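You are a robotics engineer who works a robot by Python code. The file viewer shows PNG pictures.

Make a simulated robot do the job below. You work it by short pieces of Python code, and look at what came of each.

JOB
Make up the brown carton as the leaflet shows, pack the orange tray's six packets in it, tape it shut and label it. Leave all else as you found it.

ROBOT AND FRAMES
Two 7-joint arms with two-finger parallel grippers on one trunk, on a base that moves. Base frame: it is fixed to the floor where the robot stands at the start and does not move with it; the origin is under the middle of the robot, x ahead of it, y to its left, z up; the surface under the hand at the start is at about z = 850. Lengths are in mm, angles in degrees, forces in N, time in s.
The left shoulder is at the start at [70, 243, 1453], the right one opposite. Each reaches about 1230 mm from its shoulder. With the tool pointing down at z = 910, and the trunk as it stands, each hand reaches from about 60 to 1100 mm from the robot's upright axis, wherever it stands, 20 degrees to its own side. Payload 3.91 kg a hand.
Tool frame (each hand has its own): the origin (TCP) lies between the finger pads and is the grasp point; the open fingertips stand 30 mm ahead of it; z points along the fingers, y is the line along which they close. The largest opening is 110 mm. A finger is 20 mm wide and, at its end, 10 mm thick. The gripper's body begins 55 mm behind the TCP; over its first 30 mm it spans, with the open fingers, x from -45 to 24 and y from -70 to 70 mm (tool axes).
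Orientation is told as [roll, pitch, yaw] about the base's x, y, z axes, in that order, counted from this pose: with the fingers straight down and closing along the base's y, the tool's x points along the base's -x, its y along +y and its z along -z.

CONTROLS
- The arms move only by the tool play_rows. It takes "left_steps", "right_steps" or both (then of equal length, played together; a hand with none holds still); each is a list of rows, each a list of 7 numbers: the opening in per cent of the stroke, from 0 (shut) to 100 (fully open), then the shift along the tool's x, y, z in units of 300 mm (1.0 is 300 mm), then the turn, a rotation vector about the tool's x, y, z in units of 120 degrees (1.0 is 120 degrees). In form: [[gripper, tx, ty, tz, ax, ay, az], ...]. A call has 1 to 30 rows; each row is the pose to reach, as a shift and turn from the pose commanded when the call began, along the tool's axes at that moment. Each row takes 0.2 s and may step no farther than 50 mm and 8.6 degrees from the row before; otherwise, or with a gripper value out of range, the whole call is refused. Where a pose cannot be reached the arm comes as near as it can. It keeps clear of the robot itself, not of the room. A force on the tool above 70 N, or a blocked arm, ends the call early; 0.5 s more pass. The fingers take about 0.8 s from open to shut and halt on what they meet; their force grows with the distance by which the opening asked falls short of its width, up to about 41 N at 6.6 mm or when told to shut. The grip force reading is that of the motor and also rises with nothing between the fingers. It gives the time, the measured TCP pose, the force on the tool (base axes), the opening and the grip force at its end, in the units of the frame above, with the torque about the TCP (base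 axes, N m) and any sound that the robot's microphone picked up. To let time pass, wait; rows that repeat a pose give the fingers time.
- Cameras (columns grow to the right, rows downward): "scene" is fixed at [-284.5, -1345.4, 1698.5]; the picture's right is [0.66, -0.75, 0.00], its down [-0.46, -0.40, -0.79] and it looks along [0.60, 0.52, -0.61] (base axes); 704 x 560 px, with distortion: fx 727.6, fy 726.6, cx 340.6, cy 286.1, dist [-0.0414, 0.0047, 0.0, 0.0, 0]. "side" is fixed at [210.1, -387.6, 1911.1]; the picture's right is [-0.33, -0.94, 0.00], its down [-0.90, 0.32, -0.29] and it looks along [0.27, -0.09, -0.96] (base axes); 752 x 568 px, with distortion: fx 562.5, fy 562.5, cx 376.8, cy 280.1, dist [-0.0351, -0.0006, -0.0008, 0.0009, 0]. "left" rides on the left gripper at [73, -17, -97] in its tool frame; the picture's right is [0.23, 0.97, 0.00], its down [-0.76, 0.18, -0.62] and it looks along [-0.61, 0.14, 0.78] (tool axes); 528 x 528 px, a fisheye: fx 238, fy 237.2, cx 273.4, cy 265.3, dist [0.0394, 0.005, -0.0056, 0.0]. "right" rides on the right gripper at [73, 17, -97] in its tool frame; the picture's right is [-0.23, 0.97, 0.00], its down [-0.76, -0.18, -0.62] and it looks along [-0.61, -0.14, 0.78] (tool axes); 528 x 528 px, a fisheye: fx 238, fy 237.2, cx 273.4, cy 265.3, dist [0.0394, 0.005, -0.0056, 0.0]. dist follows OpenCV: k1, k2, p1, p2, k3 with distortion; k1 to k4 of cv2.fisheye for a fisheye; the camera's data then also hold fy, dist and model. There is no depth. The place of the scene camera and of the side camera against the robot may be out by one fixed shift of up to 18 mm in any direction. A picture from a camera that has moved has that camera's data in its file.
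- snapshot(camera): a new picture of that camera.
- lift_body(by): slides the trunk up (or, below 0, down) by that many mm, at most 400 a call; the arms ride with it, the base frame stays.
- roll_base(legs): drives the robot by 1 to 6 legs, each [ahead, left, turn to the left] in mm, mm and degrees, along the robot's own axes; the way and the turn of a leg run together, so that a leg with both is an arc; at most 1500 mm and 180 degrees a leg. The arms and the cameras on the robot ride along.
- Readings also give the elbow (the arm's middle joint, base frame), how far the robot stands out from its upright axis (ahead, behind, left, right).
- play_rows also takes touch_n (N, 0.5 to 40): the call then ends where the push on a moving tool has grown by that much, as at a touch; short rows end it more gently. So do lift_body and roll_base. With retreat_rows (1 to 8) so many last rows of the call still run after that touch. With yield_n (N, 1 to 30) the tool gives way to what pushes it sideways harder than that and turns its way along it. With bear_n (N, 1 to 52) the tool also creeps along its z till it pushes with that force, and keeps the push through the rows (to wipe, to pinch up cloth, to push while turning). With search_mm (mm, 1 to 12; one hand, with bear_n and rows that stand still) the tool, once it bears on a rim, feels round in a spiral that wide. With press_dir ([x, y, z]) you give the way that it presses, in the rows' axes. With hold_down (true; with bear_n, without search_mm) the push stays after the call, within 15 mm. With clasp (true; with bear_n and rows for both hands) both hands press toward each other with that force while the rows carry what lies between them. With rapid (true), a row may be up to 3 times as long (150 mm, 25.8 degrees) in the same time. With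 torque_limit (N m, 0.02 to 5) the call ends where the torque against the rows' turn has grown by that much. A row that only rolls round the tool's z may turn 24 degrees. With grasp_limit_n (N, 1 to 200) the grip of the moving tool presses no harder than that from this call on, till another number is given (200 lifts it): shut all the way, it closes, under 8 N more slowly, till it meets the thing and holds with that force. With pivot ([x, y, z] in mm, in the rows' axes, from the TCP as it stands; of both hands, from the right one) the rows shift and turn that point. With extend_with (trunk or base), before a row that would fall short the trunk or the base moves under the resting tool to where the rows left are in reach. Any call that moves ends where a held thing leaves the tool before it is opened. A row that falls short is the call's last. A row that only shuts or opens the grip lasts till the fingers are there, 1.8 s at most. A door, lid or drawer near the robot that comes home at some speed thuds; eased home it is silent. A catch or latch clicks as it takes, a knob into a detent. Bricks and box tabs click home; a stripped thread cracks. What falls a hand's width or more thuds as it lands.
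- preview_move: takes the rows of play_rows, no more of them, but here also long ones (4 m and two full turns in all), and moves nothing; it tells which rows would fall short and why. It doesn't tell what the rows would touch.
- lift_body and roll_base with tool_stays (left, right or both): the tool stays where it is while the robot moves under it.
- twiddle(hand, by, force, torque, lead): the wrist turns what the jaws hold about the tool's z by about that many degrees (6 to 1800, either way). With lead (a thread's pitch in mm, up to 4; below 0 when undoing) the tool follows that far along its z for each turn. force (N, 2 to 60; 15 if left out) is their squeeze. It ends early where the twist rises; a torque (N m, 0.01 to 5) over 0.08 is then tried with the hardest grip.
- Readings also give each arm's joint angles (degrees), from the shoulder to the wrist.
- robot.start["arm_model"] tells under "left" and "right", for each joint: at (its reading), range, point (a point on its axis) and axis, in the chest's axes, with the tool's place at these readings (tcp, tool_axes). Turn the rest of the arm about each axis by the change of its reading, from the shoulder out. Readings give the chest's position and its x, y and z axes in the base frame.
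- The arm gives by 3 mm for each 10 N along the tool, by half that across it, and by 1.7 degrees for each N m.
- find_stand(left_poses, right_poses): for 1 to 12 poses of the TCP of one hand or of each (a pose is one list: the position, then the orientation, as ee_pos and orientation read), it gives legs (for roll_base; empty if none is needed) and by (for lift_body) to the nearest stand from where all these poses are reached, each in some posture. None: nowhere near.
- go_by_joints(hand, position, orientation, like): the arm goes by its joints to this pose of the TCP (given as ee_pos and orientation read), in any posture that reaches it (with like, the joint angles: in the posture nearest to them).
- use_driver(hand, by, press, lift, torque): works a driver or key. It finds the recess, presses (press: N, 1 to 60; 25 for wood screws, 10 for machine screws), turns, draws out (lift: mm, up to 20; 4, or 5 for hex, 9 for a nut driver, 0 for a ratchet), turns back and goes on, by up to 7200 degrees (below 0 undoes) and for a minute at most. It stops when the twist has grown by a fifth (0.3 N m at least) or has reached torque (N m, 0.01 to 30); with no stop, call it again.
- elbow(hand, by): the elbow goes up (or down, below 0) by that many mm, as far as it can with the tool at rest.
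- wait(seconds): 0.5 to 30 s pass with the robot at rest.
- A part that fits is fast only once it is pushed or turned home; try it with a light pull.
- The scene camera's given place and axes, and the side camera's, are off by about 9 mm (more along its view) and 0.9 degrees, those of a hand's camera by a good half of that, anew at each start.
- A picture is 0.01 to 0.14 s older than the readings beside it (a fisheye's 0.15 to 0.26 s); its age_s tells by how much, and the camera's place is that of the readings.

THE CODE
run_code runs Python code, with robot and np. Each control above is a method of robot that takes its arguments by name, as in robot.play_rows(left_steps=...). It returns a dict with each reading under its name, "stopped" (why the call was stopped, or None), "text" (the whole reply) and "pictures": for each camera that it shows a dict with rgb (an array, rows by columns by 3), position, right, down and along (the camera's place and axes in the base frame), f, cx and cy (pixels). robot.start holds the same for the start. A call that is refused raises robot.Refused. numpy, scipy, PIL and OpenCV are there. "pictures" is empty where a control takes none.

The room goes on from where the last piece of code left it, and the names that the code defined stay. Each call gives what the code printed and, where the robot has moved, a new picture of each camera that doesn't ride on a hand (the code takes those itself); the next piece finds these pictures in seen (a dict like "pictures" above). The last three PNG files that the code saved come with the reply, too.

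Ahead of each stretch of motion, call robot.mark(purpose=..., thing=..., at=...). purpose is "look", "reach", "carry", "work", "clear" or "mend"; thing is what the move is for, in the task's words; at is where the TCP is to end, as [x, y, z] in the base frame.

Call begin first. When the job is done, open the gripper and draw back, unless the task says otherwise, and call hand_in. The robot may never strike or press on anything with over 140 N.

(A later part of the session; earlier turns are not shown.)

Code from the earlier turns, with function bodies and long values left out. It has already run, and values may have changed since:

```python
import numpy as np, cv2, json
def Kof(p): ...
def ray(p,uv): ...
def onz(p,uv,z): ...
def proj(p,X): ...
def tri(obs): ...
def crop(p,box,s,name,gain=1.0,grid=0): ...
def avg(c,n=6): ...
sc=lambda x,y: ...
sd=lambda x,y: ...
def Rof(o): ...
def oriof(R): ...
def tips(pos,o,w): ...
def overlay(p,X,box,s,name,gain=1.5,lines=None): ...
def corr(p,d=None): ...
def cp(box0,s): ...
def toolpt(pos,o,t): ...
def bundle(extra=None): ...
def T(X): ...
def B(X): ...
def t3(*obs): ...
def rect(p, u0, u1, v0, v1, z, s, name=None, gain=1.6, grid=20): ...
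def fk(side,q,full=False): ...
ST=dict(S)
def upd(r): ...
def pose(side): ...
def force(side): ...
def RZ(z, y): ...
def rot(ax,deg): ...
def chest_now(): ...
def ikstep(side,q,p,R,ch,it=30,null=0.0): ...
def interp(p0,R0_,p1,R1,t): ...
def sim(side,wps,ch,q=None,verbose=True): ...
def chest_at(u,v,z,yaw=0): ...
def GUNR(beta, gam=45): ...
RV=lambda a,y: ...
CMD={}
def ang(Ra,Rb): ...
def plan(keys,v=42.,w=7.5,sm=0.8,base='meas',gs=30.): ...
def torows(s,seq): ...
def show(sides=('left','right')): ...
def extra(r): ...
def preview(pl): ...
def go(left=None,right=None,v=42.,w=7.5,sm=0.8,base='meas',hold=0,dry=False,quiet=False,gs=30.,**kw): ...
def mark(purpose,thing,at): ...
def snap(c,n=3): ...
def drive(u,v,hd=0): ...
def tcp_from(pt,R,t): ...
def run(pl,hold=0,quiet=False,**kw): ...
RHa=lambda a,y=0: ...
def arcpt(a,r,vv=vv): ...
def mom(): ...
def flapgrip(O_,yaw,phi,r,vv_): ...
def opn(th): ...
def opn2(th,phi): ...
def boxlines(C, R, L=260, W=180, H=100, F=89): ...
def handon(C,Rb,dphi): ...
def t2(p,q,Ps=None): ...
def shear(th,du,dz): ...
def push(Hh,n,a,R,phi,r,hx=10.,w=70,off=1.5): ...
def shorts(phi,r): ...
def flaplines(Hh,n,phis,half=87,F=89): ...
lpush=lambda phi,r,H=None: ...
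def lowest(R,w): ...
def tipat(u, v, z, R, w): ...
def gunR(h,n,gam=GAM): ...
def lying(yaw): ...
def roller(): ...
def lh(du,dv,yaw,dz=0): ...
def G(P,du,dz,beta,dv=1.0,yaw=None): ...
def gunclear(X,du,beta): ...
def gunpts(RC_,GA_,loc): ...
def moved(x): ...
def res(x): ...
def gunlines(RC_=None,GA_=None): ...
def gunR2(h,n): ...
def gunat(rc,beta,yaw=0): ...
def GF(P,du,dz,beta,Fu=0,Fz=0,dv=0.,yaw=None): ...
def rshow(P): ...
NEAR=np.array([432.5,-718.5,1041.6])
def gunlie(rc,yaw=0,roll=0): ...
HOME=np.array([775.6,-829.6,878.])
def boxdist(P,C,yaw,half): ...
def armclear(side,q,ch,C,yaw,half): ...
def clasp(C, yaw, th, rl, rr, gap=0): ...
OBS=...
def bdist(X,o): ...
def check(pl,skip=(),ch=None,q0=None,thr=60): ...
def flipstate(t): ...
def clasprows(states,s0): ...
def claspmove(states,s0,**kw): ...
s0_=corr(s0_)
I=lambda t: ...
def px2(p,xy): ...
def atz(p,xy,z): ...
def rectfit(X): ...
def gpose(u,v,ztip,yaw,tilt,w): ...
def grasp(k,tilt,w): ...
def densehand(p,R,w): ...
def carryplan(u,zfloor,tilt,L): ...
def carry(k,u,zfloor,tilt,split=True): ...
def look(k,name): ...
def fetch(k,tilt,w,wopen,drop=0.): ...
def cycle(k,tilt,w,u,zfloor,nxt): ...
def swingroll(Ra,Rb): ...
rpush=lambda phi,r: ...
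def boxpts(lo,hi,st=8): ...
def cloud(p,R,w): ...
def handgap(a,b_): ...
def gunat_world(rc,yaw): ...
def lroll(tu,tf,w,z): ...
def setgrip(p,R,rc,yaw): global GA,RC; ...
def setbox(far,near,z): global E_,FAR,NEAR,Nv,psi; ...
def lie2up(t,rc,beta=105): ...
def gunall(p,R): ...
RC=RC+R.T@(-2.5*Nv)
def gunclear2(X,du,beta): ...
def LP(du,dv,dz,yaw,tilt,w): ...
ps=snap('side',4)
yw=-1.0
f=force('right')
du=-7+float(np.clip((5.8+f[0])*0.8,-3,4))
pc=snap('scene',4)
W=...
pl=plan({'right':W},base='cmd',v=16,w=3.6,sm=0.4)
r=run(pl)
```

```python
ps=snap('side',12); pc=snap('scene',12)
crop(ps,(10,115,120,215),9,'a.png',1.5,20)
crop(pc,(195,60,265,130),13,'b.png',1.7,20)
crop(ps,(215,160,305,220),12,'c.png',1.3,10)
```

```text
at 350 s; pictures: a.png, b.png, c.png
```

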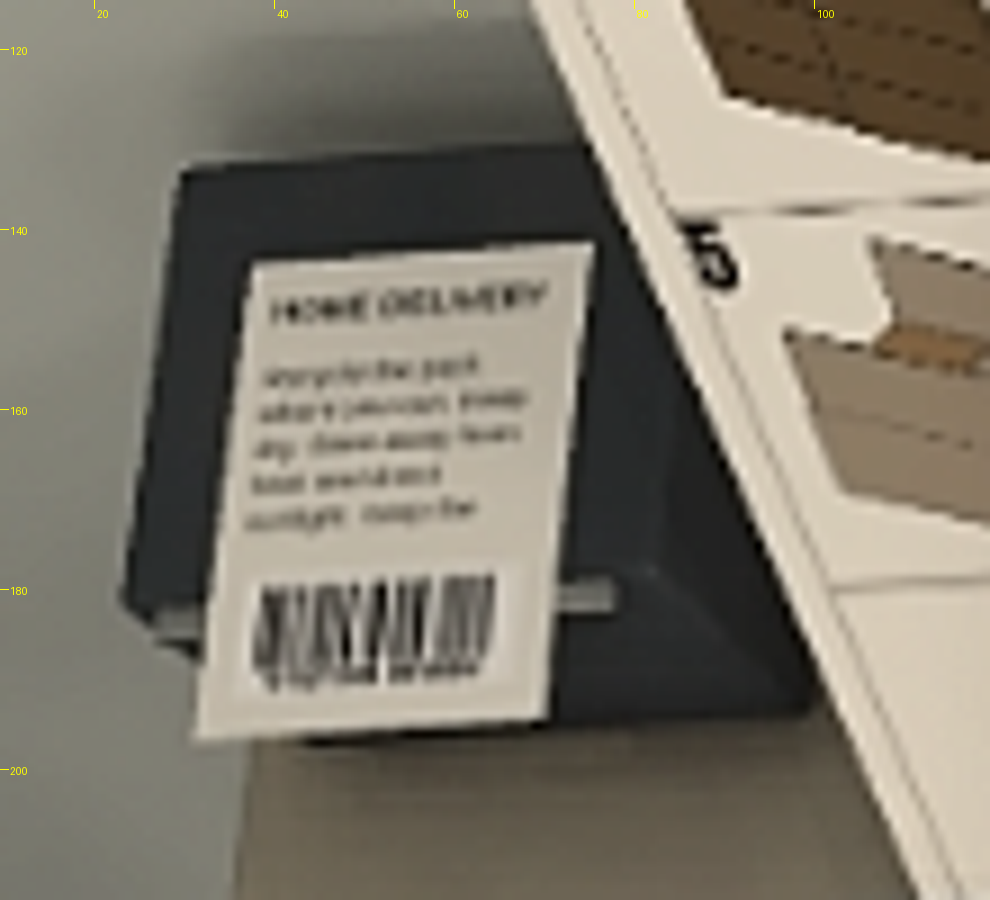

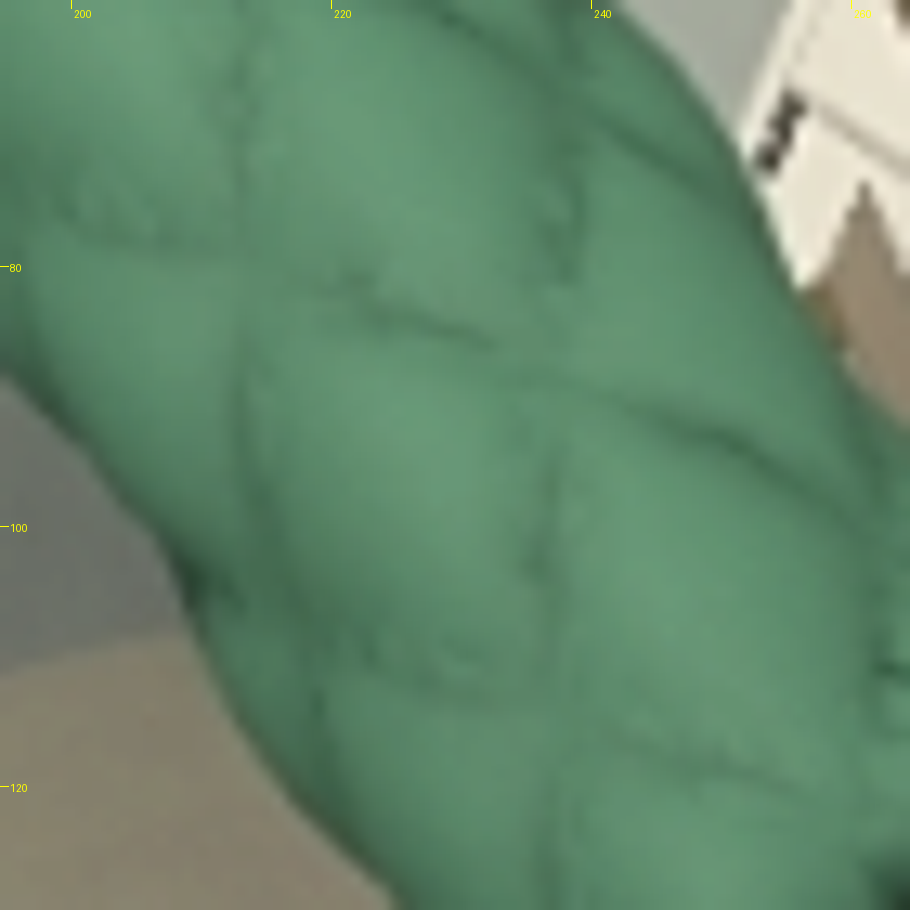

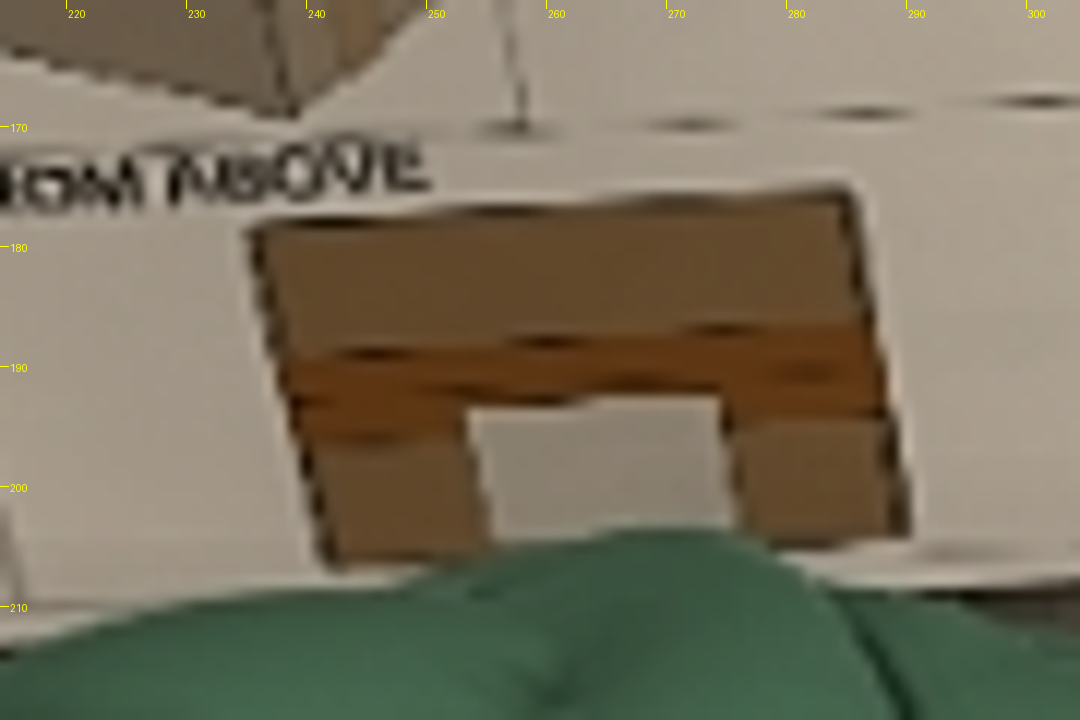

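```python
c=cp((10,115),9); LC4=[c(251,263),c(594,242),c(546,719),c(194,740)]
for z in(920,927,934): print(z,T(onz(ps,LC4,z)).round(1).tolist())
print('bar',T(onz(ps,[c(155,620),c(615,593)],925)).round(1).tolist(),'foot',T(onz(ps,[c(810,712),c(300,742)],850)).round(1).tolist())
crop(ps,(0,380,160,568),4.5,'a.png',1.7,20)
crop(pc,(0,0,220,380),2.6,'b.png',1.7,20)
for z in(0,100,300,500): print(z,T(onz(ps,[(97,430),(88,560)],z)).round().tolist())
```

```text
920 [[920.7, 326.7, 920.0], [919.9, 249.1, 920.0], [804.2, 248.5, 920.0], [804.9, 325.7, 920.0]]
927 [[916.3, 322.1, 927.0], [915.5, 245.1, 927.0], [800.7, 244.4, 927.0], [801.3, 321.1, 927.0]]
934 [[911.9, 317.5, 934.0], [911.1, 241.0, 934.0], [797.1, 240.4, 934.0], [797.8, 316.5, 934.0]]
bar [[831.6, 334.5, 925.0], [830.5, 233.3, 925.0]] foot [[837.3, 227.1, 850.0], [838.4, 346.5, 850.0]]
0 [[410.0, 613.0, 0.0], [12.0, 617.0, -0.0]]
100 [[404.0, 564.0, 100.0], [28.0, 568.0, 100.0]]
300 [[393.0, 466.0, 300.0], [59.0, 470.0, 300.0]]
500 [[382.0, 368.0, 500.0], [89.0, 371.0, 500.0]]
at 350 s; pictures: a.png, b.png
```

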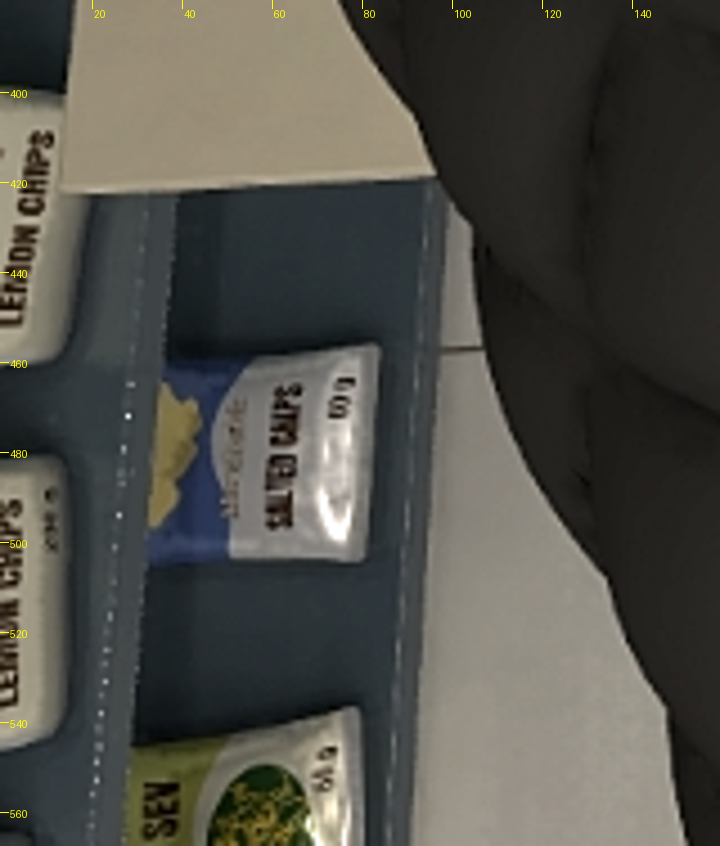

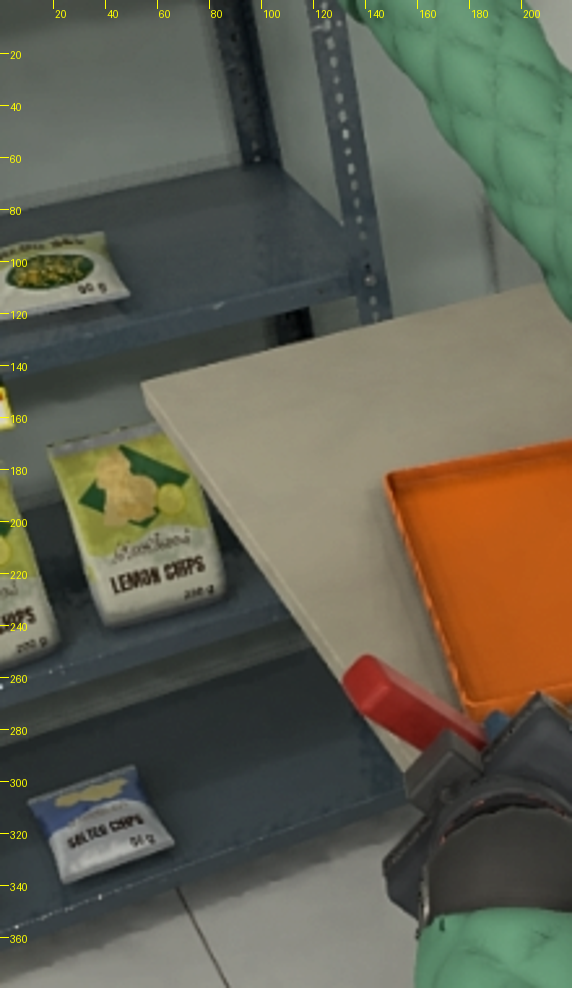

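```python
def tri2(p1,u1,p2,u2):
    A=np.zeros((3,3)); b=np.zeros(3)
    for p,u in((p1,u1),(p2,u2)):
        d=ray(p,[u])[0]; d/=np.linalg.norm(d); M=np.eye(3)-np.outer(d,d); A+=M; b+=M@p['position']
    return T(np.linalg.solve(A,b))
a=tri2(ps,(83.5,456),pc,(66.5,324)); b_=tri2(ps,(80,504),pc,(23.5,339)); print(a,b_)
z=a[2]-3; print(T(onz(ps,[(97.5,430),(90,566)],z)).round(), T(onz(pc,[(0,359),(150,303)],z)).round())
def onv(p,uv,v):
    d=T(ray(p,uv)); c=T(p['position']); return c+d*((v-c[1])/d[:,1])[:,None]
for v in(520,560): print(v,onv(pc,[(143,105),(125,0),(0,132),(0,143),(0,261)],v).round().tolist())
```

```text
[325.1 586.7 130.5] [187.  587.2 131.6]
[[403. 549. 127.]
 [ 16. 548. 127.]] [[ 99. 539. 127.]
 [594. 545. 127.]]
520 [[678.0, 520.0, 830.0], [676.0, 520.0, 1120.0], [292.0, 520.0, 851.0], [285.0, 520.0, 821.0], [192.0, 520.0, 478.0]]
560 [[690.0, 560.0, 812.0], [688.0, 560.0, 1108.0], [297.0, 560.0, 833.0], [289.0, 560.0, 803.0], [194.0, 560.0, 453.0]]
at 350 s; pictures: none, as the robot has not moved
```

```python
OBS['rack']=(np.array([-155,740,1000.]),0,np.array([850,200,1000.])); OBS['disp']=(np.array([889,284,887.]),0,np.array([59,63,37.]))
for k in('wL','wR','wN','wF','top','gun'): OBS.pop(k,None)
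OBS['box']=(np.array([576.5,-652.5,902.]),0,np.array([131,92,52.])); OBS['tray']=(np.array([569,-161,859.]),-11.5,np.array([101,181,9.]))
LY=40.; RLab=RZ([np.cos(np.radians(LY)),-np.sin(np.radians(LY)),0],[0,0,-1]); print(RLab.round(2))
LZ=927.; TIP=np.array([801+15,321-15,LZ]); PLab=TIP-30*RLab[:,2]
SH=450.
pre=PLab-RLab[:,2]*60+[0,-SH,55]
pL,RL_=pose('left'); IL=swingroll(RL_,RLab)
kl=[(pL+[0,3,14],RL_,40),(np.array([585,-520,1045.]),IL(0.15),36),(np.array([640,-360,1050.]),IL(0.5),30),(np.array([700,-190,1015.]),IL(0.85),30),(pre,RLab,30),None]
kr=[GF(NEAR,-30,-43,53),GF(NEAR,-36,20,68),GF(NEAR,30,52,84),gunlie([670,-750,1005],0,55),gunlie(HOME+[0,0,90],0,10),gunlie(HOME+[1,0,22],0,0)]
pl=plan({'left':kl,'right':kr},base={'left':'meas','right':'cmd'},v=[14,34,42,42,42,26],w=7.5)
b=check(pl,thr=70); print([int(bdist(gunall(q[0],q[1]),OBS['box']).min()) for q in pl['right']]); preview(pl)
q=np.array(ST['left_joint angles'],float); ch=chest_now()
for p,R,w in pl['left']: q,e,er,pts=ikstep('left',q,p,R,ch,12,0.0)
c2=(ch[0]+[0,SH,0],ch[1])
Rpl=rot('v',9)@RLab; tipP=np.array([535,-584,968.]); Ppl=tipP-30*Rpl[:,2]
CMDs=CMD['left']; CMD['left']=(pre+[0,SH,0],RLab)
p2=plan({'left':[(PLab-RLab[:,2]*50,RLab,30),(PLab,RLab,30)]},base='cmd'); check(p2,ch=c2,q0={'left':q},thr=120)
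p3=plan({'left':[(PLab,RLab,0),(PLab+[-110,0,25],RLab,0),(np.array([620,100,1010.]),RLab,0),(Ppl+[0,60,45],Rpl,0),(Ppl,Rpl,0)]},base='cmd'); check(p3,ch=c2,q0={'left':q},thr=60); CMD['left']=CMDs
```

```text
[[-0.6  0.   0.8]
 [-0.8  0.  -0.6]
 [-0.  -1.   0. ]]
left rows 30 ikerr 0 q [  77   51 -137   68   73   60  109] elbow [ 305.   52. 1385.] {'table/hand': (61, 26), 'leafL/hand': (0, 26), 'leafU/hand': (56, 26), 'tray/hand': (43, 26), 'box/hand': (1, 0)}
right rows 30 ikerr 0 q [ 65   7 -92  50  57 -89 -39] elbow [ 467. -860. 1262.] {'table/hand': (27, 29), 'box/hand': (29, 28)}
arm-arm 160 0
[-2, 6, 15, 19, 21, 22, 19, 18, 21, 26, 31, 33, 29, 24, 20, 19, 19, 20, 15, 19, 25, 42, 51, 61, 70, 72, 73, 73, 73, 73]
preview 30 rows: every row is in reach
left rows 5 ikerr 0 q [  70   42 -135   56   76   62  112] elbow [ 346.  442. 1327.] {'table/arm': (76, 4), 'table/hand': (7, 4), 'leafL/hand': (106, 4), 'leafU/hand': (110, 4), 'rack/arm': (-32, 0), 'rack/hand': (-12, 0), 'disp/hand': (7, 4)}
left rows 30 ikerr 0 q [  58   -6 -115   82  144   59   27] elbow [ 415.   12. 1198.] {'table/hand': (15, 3), 'rack/arm': (-57, 7), 'rack/hand': (-9, 0), 'disp/hand': (25, 2), 'box/hand': (3, 29)}
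at 350 s; pictures: scene, side
```

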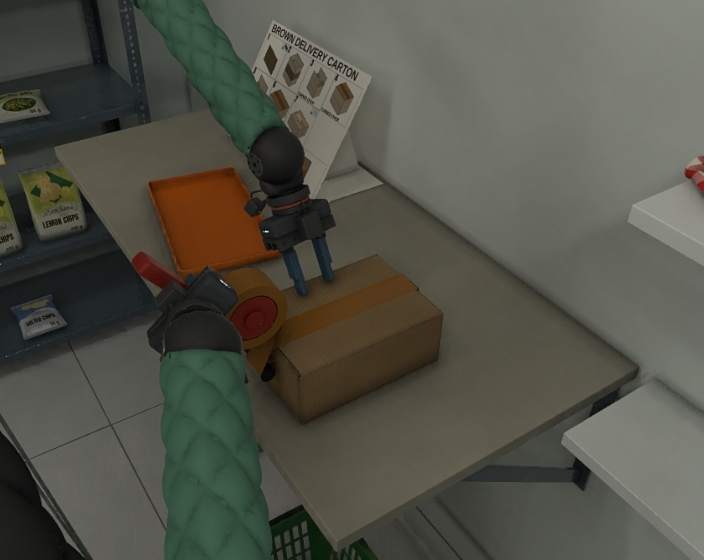

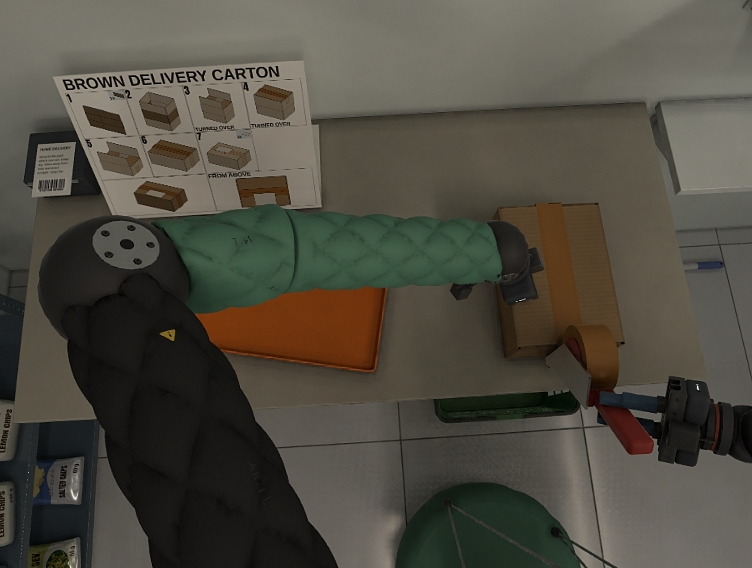

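```python
LY=38.; RLab=RZ([np.cos(np.radians(LY)),-np.sin(np.radians(LY)),0],[0,0,-1]); PLab=TIP-30*RLab[:,2]
OBS['leafL']=(np.array([876,-20,875.]),0,np.array([100,212,25.])); OBS['leafM']=(np.array([890,-20,935.]),0,np.array([86,212,35.]))
Rpl=rot('v',9)@RLab; Ppl=tipP-30*Rpl[:,2]
for SH in(330.,370.):
    print('=== SH',SH)
    pre=PLab+[-60,-12-SH,45]
    IL=swingroll(RL_,RLab)
    kl=[(pL+[0,3,14],RL_,40),(np.array([585,-520,1045.]),IL(0.15),36),(np.array([640,-350,1050.]),IL(0.5),30),(np.array([700,-140,1010.]),IL(0.85),30),(pre,RLab,30),None]
    pl=plan({'left':kl},v=[14,34,42,42,42,26],w=7.5); check(pl,thr=50)
    q=np.array(ST['left_joint angles'],float); js=[]
    for p,R,w in pl['left']: q,e,er,pts=ikstep('left',q,p,R,ch,12,0.0); js.append(q[4:].round().astype(int).tolist())
    print(js[::3])
    c2=(ch[0]+[0,SH,0],ch[1]); CMD['left']=(pre+[0,SH,0],RLab)
    p2=plan({'left':[(PLab+[-35,-5,0],RLab,30),(PLab,RLab,30)]},base='cmd'); check(p2,ch=c2,q0={'left':q},thr=120)
    p3=plan({'left':[(PLab,RLab,0),(PLab+[-100,-15,22],RLab,0),(np.array([620,60,1010.]),RLab,0),(Ppl+[0,60,45],Rpl,0),(Ppl,Rpl,0)]},base='cmd'); check(p3,ch=c2,q0={'left':q},thr=60)
CMD['left']=CMDs
```

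```text
=== SH 330.0
left rows 23 ikerr 0 q [  75   52 -138   63   72   64  113] elbow [ 289.   61. 1376.] {'leafL/hand': (48, 22), 'tray/hand': (34, 22), 'box/hand': (2, 0), 'leafM/hand': (41, 22)}
[[78, -31, -4], [73, -29, 8], [67, -22, 22], [66, -13, 32], [75, 8, 42], [69, 31, 69], [70, 47, 90], [72, 63, 111]]
left rows 5 ikerr 0 q [  67   42 -136   42   74   69  123] elbow [ 332.  324. 1302.] {'table/arm': (71, 3), 'table/hand': (7, 4), 'leafL/hand': (100, 1), 'leafU/hand': (110, 4), 'rack/arm': (54, 4), 'rack/hand': (31, 4), 'disp/hand': (7, 4), 'leafM/hand': (103, 2)}
left rows 29 ikerr 0 q [  60    5 -117   94  142   63   28] elbow [ 428.   -1. 1209.] {'table/hand': (16, 3), 'rack/arm': (43, 9), 'rack/hand': (35, 2), 'disp/hand': (29, 2), 'box/hand': (3, 28)}
=== SH 370.0
left rows 22 ikerr 0 q [  76   52 -138   67   75   62  109] elbow [ 296.   58. 1382.] {'leafL/hand': (48, 21), 'tray/hand': (34, 21), 'box/hand': (2, 0), 'leafM/hand': (41, 21)}
[[78, -31, -4], [72, -29, 8], [67, -21, 22], [66, -12, 34], [77, 13, 45], [71, 34, 72], [72, 51, 94], [75, 62, 109]]
left rows 5 ikerr 0 q [  69   42 -137   48   76   66  118] elbow [ 338.  366. 1317.] {'table/arm': (71, 3), 'table/hand': (7, 4), 'leafL/hand': (100, 1), 'leafU/hand': (110, 4), 'rack/arm': (41, 0), 'rack/hand': (31, 4), 'disp/hand': (7, 4), 'leafM/hand': (103, 2)}
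left rows 29 ikerr 0 q [  60    1 -116   91  143   63   28] elbow [ 428.   -0. 1208.] {'table/hand': (16, 3), 'rack/arm': (14, 8), 'rack/hand': (35, 2), 'disp/hand': (29, 2), 'box/hand': (3, 28)}
at 350 s; pictures: none, as the robot has not moved
```

```python
sc=snap('scene',3); sd=snap('side',3)
crop(sc,(0,0,704,560),1.5,'a.png',1.3); crop(sd,(0,0,752,568),1.5,'b.png',1.3)
print(OBS)
print(pose('left'),pose('right'))
print(ST['robot x, y, heading'],ST['stands out'],ST['trunk travel left (down, up)'])
print(RLab,PLab,TIP,Rpl,HOME)
```

```text
{'shelfU': (array([  867., -1365.,  1233.]), 0, array([112., 400.,  22.])), 'shelfL': (array([  867., -1365.,   828.]), 0, array([112., 400.,  20.])), 'table': (array([ 677.5, -291. ,  830. ]), 0, array([297.5, 646. ,  20. ])), 'wall': (array([1080.,    0., 1200.]), 0, array([ 100., 3000., 1500.])), 'leafL': (array([876., -20., 875.]), 0, array([100., 212.,  25.])), 'leafU': (array([ 905.,  -20., 1045.]), 0, array([ 72., 212.,  75.])), 'tray': (array([ 569., -161.,  859.]), -11.5, array([101., 181.,   9.])), 'rack': (array([-155.,  740., 1000.]), 0, array([ 850.,  200., 1000.])), 'disp': (array([889., 284., 887.]), 0, array([59., 63., 37.])), 'box': (array([ 576.5, -652.5,  902. ]), 0, array([131.,  92.,  52.])), 'leafM': (array([890., -20., 935.]), 0, array([ 86., 212.,  35.]))}
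(array([ 567.2, -576.4,  984.8]), array([[-0.1,  1. ,  0.1],
       [ 0.9,  0.1, -0.4],
       [-0.4,  0. , -0.9]])) (array([ 329.3, -658.1, 1092.9]), array([[ 0.5, -0.8,  0.3],
       [-0.4,  0. ,  0.9],
       [-0.7, -0.6, -0.3]]))
[-254.1, -559.2, -14.2] [717.0, 270.0, 587.0, 777.0] [-939.0, 1.0]
[[-0.6  0.   0.8]
 [-0.8  0.  -0.6]
 [-0.  -1.   0. ]] [792.4 324.5 927. ] [816. 306. 927.] [[-0.6 -0.2  0.8]
 [-0.8  0.  -0.6]
 [ 0.1 -1.  -0.1]] [ 775.6 -829.6  878. ]
at 350 s; pictures: a.png, b.png
```

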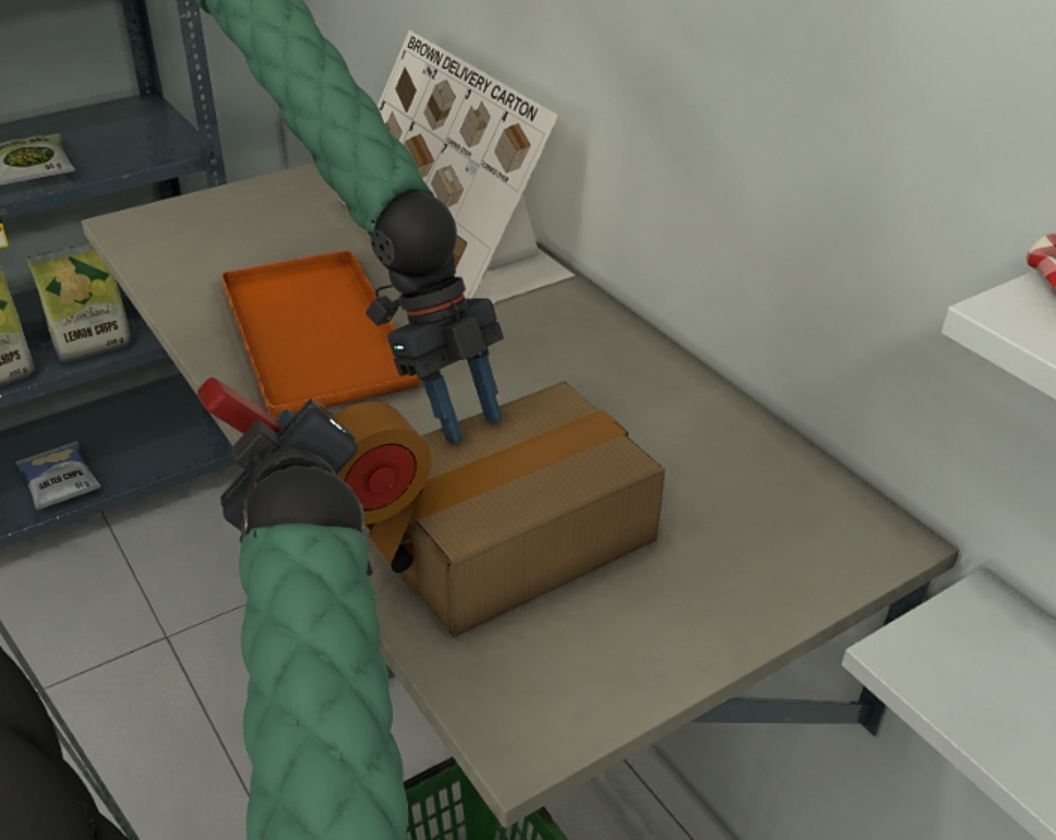

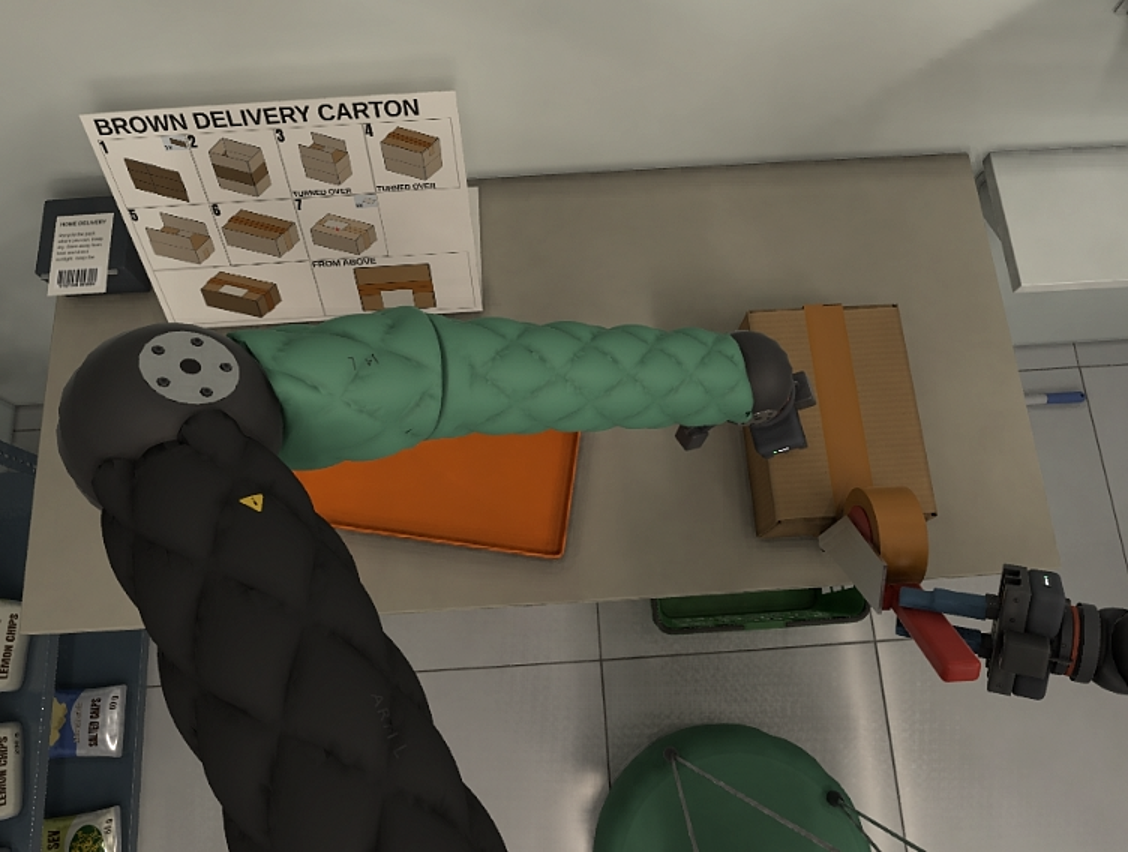

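```python
p0=robot.start['pictures']
print(p0.keys())
crop(p0['side'],(0,0,752,568),1.5,'a.png',1.3)
crop(sc,(360,240,460,340),9,'b.png',1.6)
crop(sd,(490,180,620,260),8,'c.png',1.6)
```

```text
dict_keys(['scene', 'right', 'left', 'side'])
at 350 s; pictures: a.png, b.png, c.png
```

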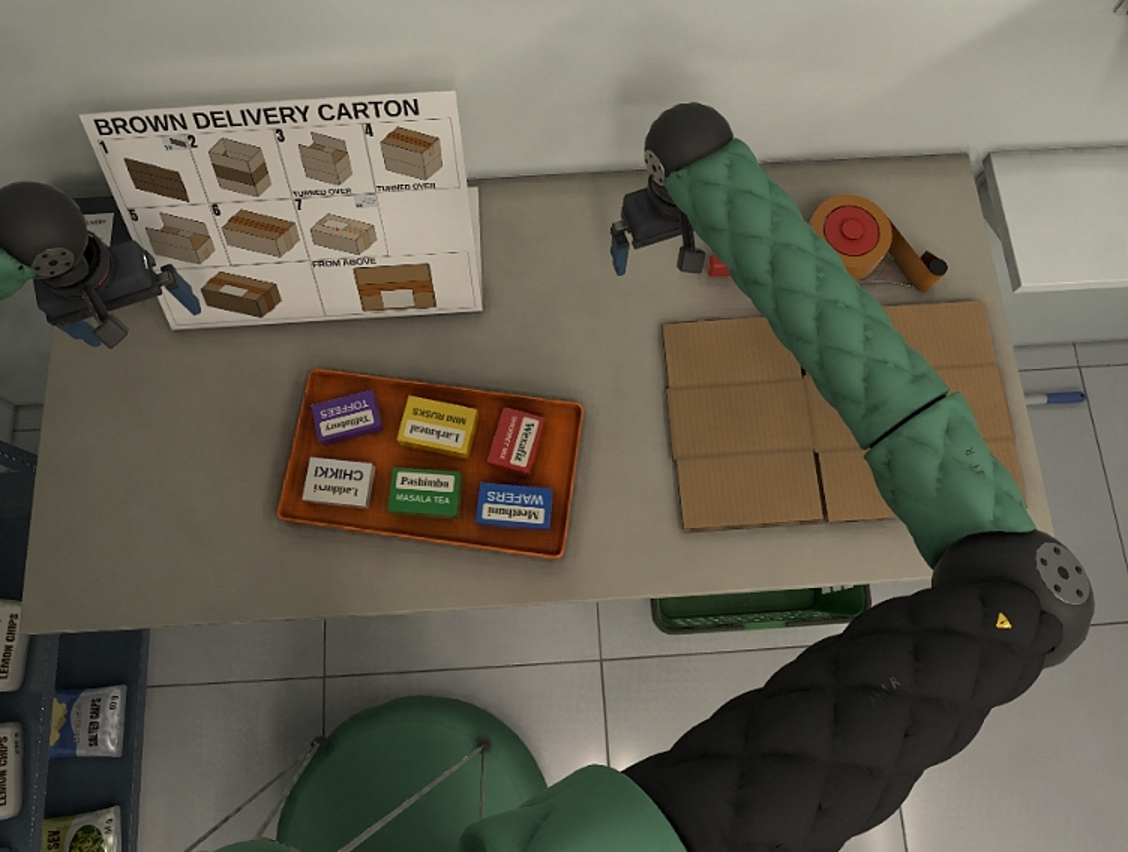

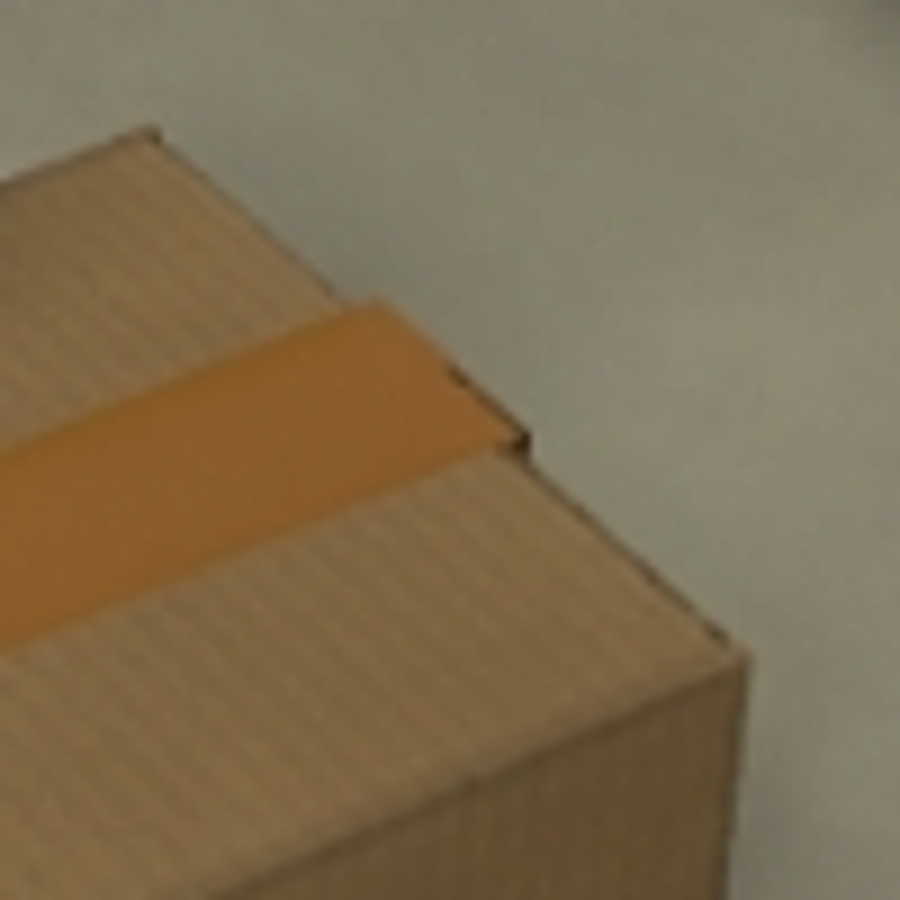

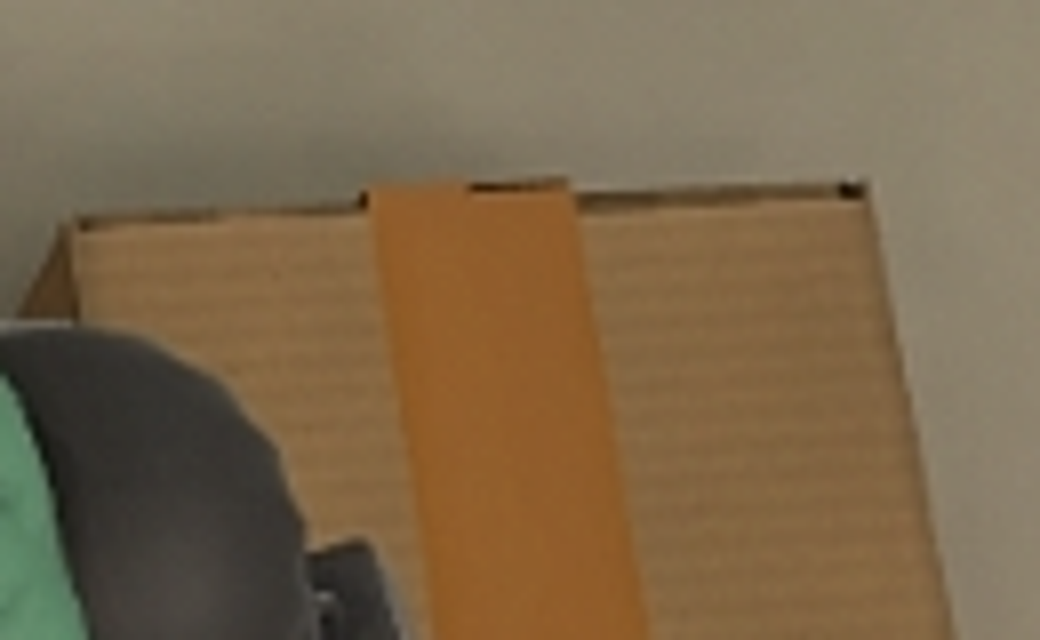

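```python
SH=330
pL,RL_=pose('left')
IL=swingroll(RL_,RLab)
pre=PLab+np.array([-60,-12-SH,45])
kr=[GF(NEAR,-30,-43,53),GF(NEAR,-36,20,68),GF(NEAR,30,52,84),gunlie([670,-750,1005],0,55),gunlie(HOME+[0,0,90],0,10),gunlie(HOME+[1,0,22],0,0)]
kl=[(pL+[0,3,14],RL_,40),([585,-520,1045],IL(.15),36),([640,-350,1050],IL(.5),30),([700,-140,1010],IL(.85),30),(pre,RLab,30),None]
cm=dict(CMD)
pl=plan({'left':kl,'right':kr},v=[14,34,42,42,42,26],w=7.5,base={'left':'meas','right':'cmd'})
print(len(pl['left']))
o=check(pl)
print(preview(pl))
for i in range(0,len(pl['right']),2):
    print(i,pl['right'][i][0].round(0),(pl['right'][i][0]+pl['right'][i][1]@RC).round(0),pl['left'][i][0].round(0))
```

```text
30
left rows 30 ikerr 0 q [  75   52 -138   63   72   64  113] elbow [ 290.   61. 1376.] {'table/hand': (52, 26), 'leafL/hand': (48, 29), 'tray/hand': (34, 26), 'box/hand': (1, 0), 'leafM/hand': (41, 29)}
right rows 30 ikerr 0 q [ 65   7 -92  50  57 -89 -39] elbow [ 467. -860. 1262.] {'table/hand': (27, 29), 'box/hand': (29, 28)}
arm-arm 160 0
preview 30 rows: every row is in reach
{'stopped': None, 'text': 'every row is in reach', 'every row is in reach': '', 'pictures': {}}
0 [ 327. -659. 1093.] [ 435. -652.  910.] [ 567. -576.  987.]
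2 [ 322. -659. 1112.] [ 416. -651.  922.] [ 571. -563. 1007.]
4 [ 351. -659. 1164.] [ 412. -651.  961.] [ 583. -527. 1036.]
6 [ 388. -660. 1188.] [ 425. -652.  979.] [ 598. -479. 1046.]
8 [ 425. -660. 1199.] [ 445. -652.  988.] [ 615. -427. 1048.]
10 [ 464. -661. 1211.] [ 465. -652.  999.] [ 632. -375. 1049.]
12 [ 516. -657. 1211.] [ 505. -669.  999.] [ 649. -318. 1044.]
14 [ 582. -650. 1201.] [ 564. -700.  995.] [ 667. -254. 1032.]
16 [ 649. -642. 1190.] [ 623. -729.  998.] [ 686. -190. 1020.]
18 [ 706. -636. 1167.] [ 676. -760.  997.] [ 702. -133. 1007.]
20 [ 743. -632. 1115.] [ 712. -794.  981.] [713. -91. 995.]
22 [ 777. -628. 1060.] [ 746. -818.  972.] [723. -51. 983.]
24 [ 804. -624. 1005.] [ 773. -829.  960.] [731. -21. 973.]
26 [ 807. -622.  954.] [ 776. -830.  930.] [732. -18. 972.]
28 [ 807. -620.  914.] [ 777. -830.  903.] [732. -18. 972.]
at 350 s; pictures: scene, side
```

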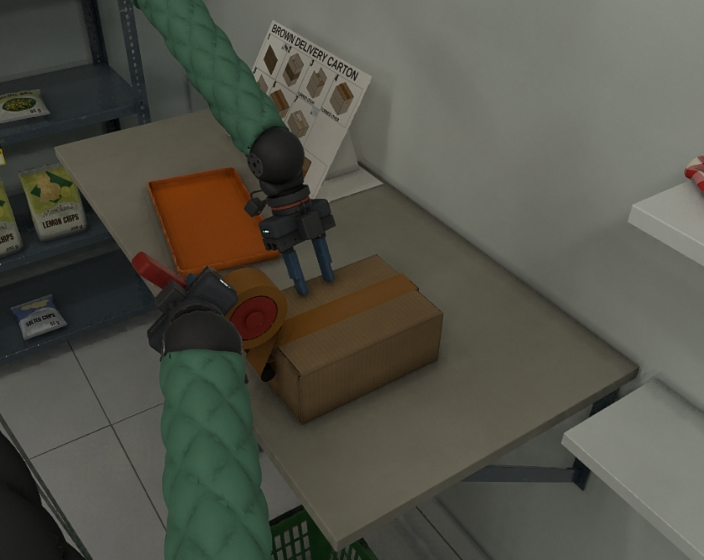

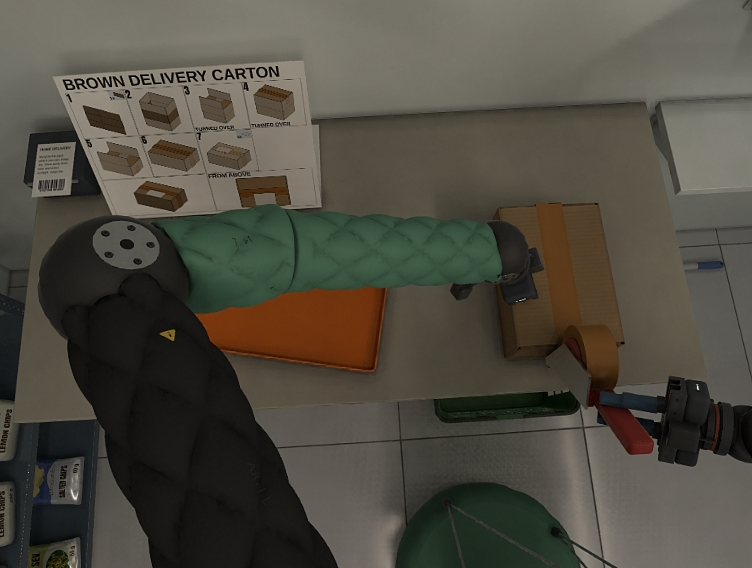

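```python
mark('carry','tape gun back to its place',pl['right'][-1][0])
r=run(pl)
print(roller())
sc=snap('scene',3); sd=snap('side',3); rc_=snap('right',3)
crop(sc,(200,180,560,460),3,'a.png',1.5); crop(rc_,(0,0,528,528),2,'b.png',1.5); crop(sd,(400,60,752,400),3,'c.png',1.4)
```

```text
> left joints allow a turn about the tool's z of: [300.0, -60.0]
  > right joints allow a turn about the tool's z of: [240.0, -130.0]
  > stops so far: 1
t 357.2 rows 30
 left  p[731.1 -17.8 967.6] z[0.79, -0.62, -0.01] y[-0.0, 0.01, -1.0] F[ 0.   0.3 -1.1] M[0.01, -0.02, -0.02] w29.9 gf0.1 dcmd[-1.2 -0.2 -4.4] 0.4 q[  69   58 -123   66   62   58  113] el[ 246   87 1359]
 right p[ 806.8 -617.   907.3] z[-0.01, -0.41, -0.91] y[-1.0, -0.0, 0.01] F[ 0.5 -0.5 -3.7] M[0.36, 0.11, 0.0] w21.9 gf40.9 dcmd[-0.5  2.8 -1.2] 0.6 q[ 64   9 -91  54  56 -90 -37] el[ 471 -880 1257]
[ 776.  -826.7  897.6]
at 357 s; pictures: scene, side, a.png, b.png, c.png
```

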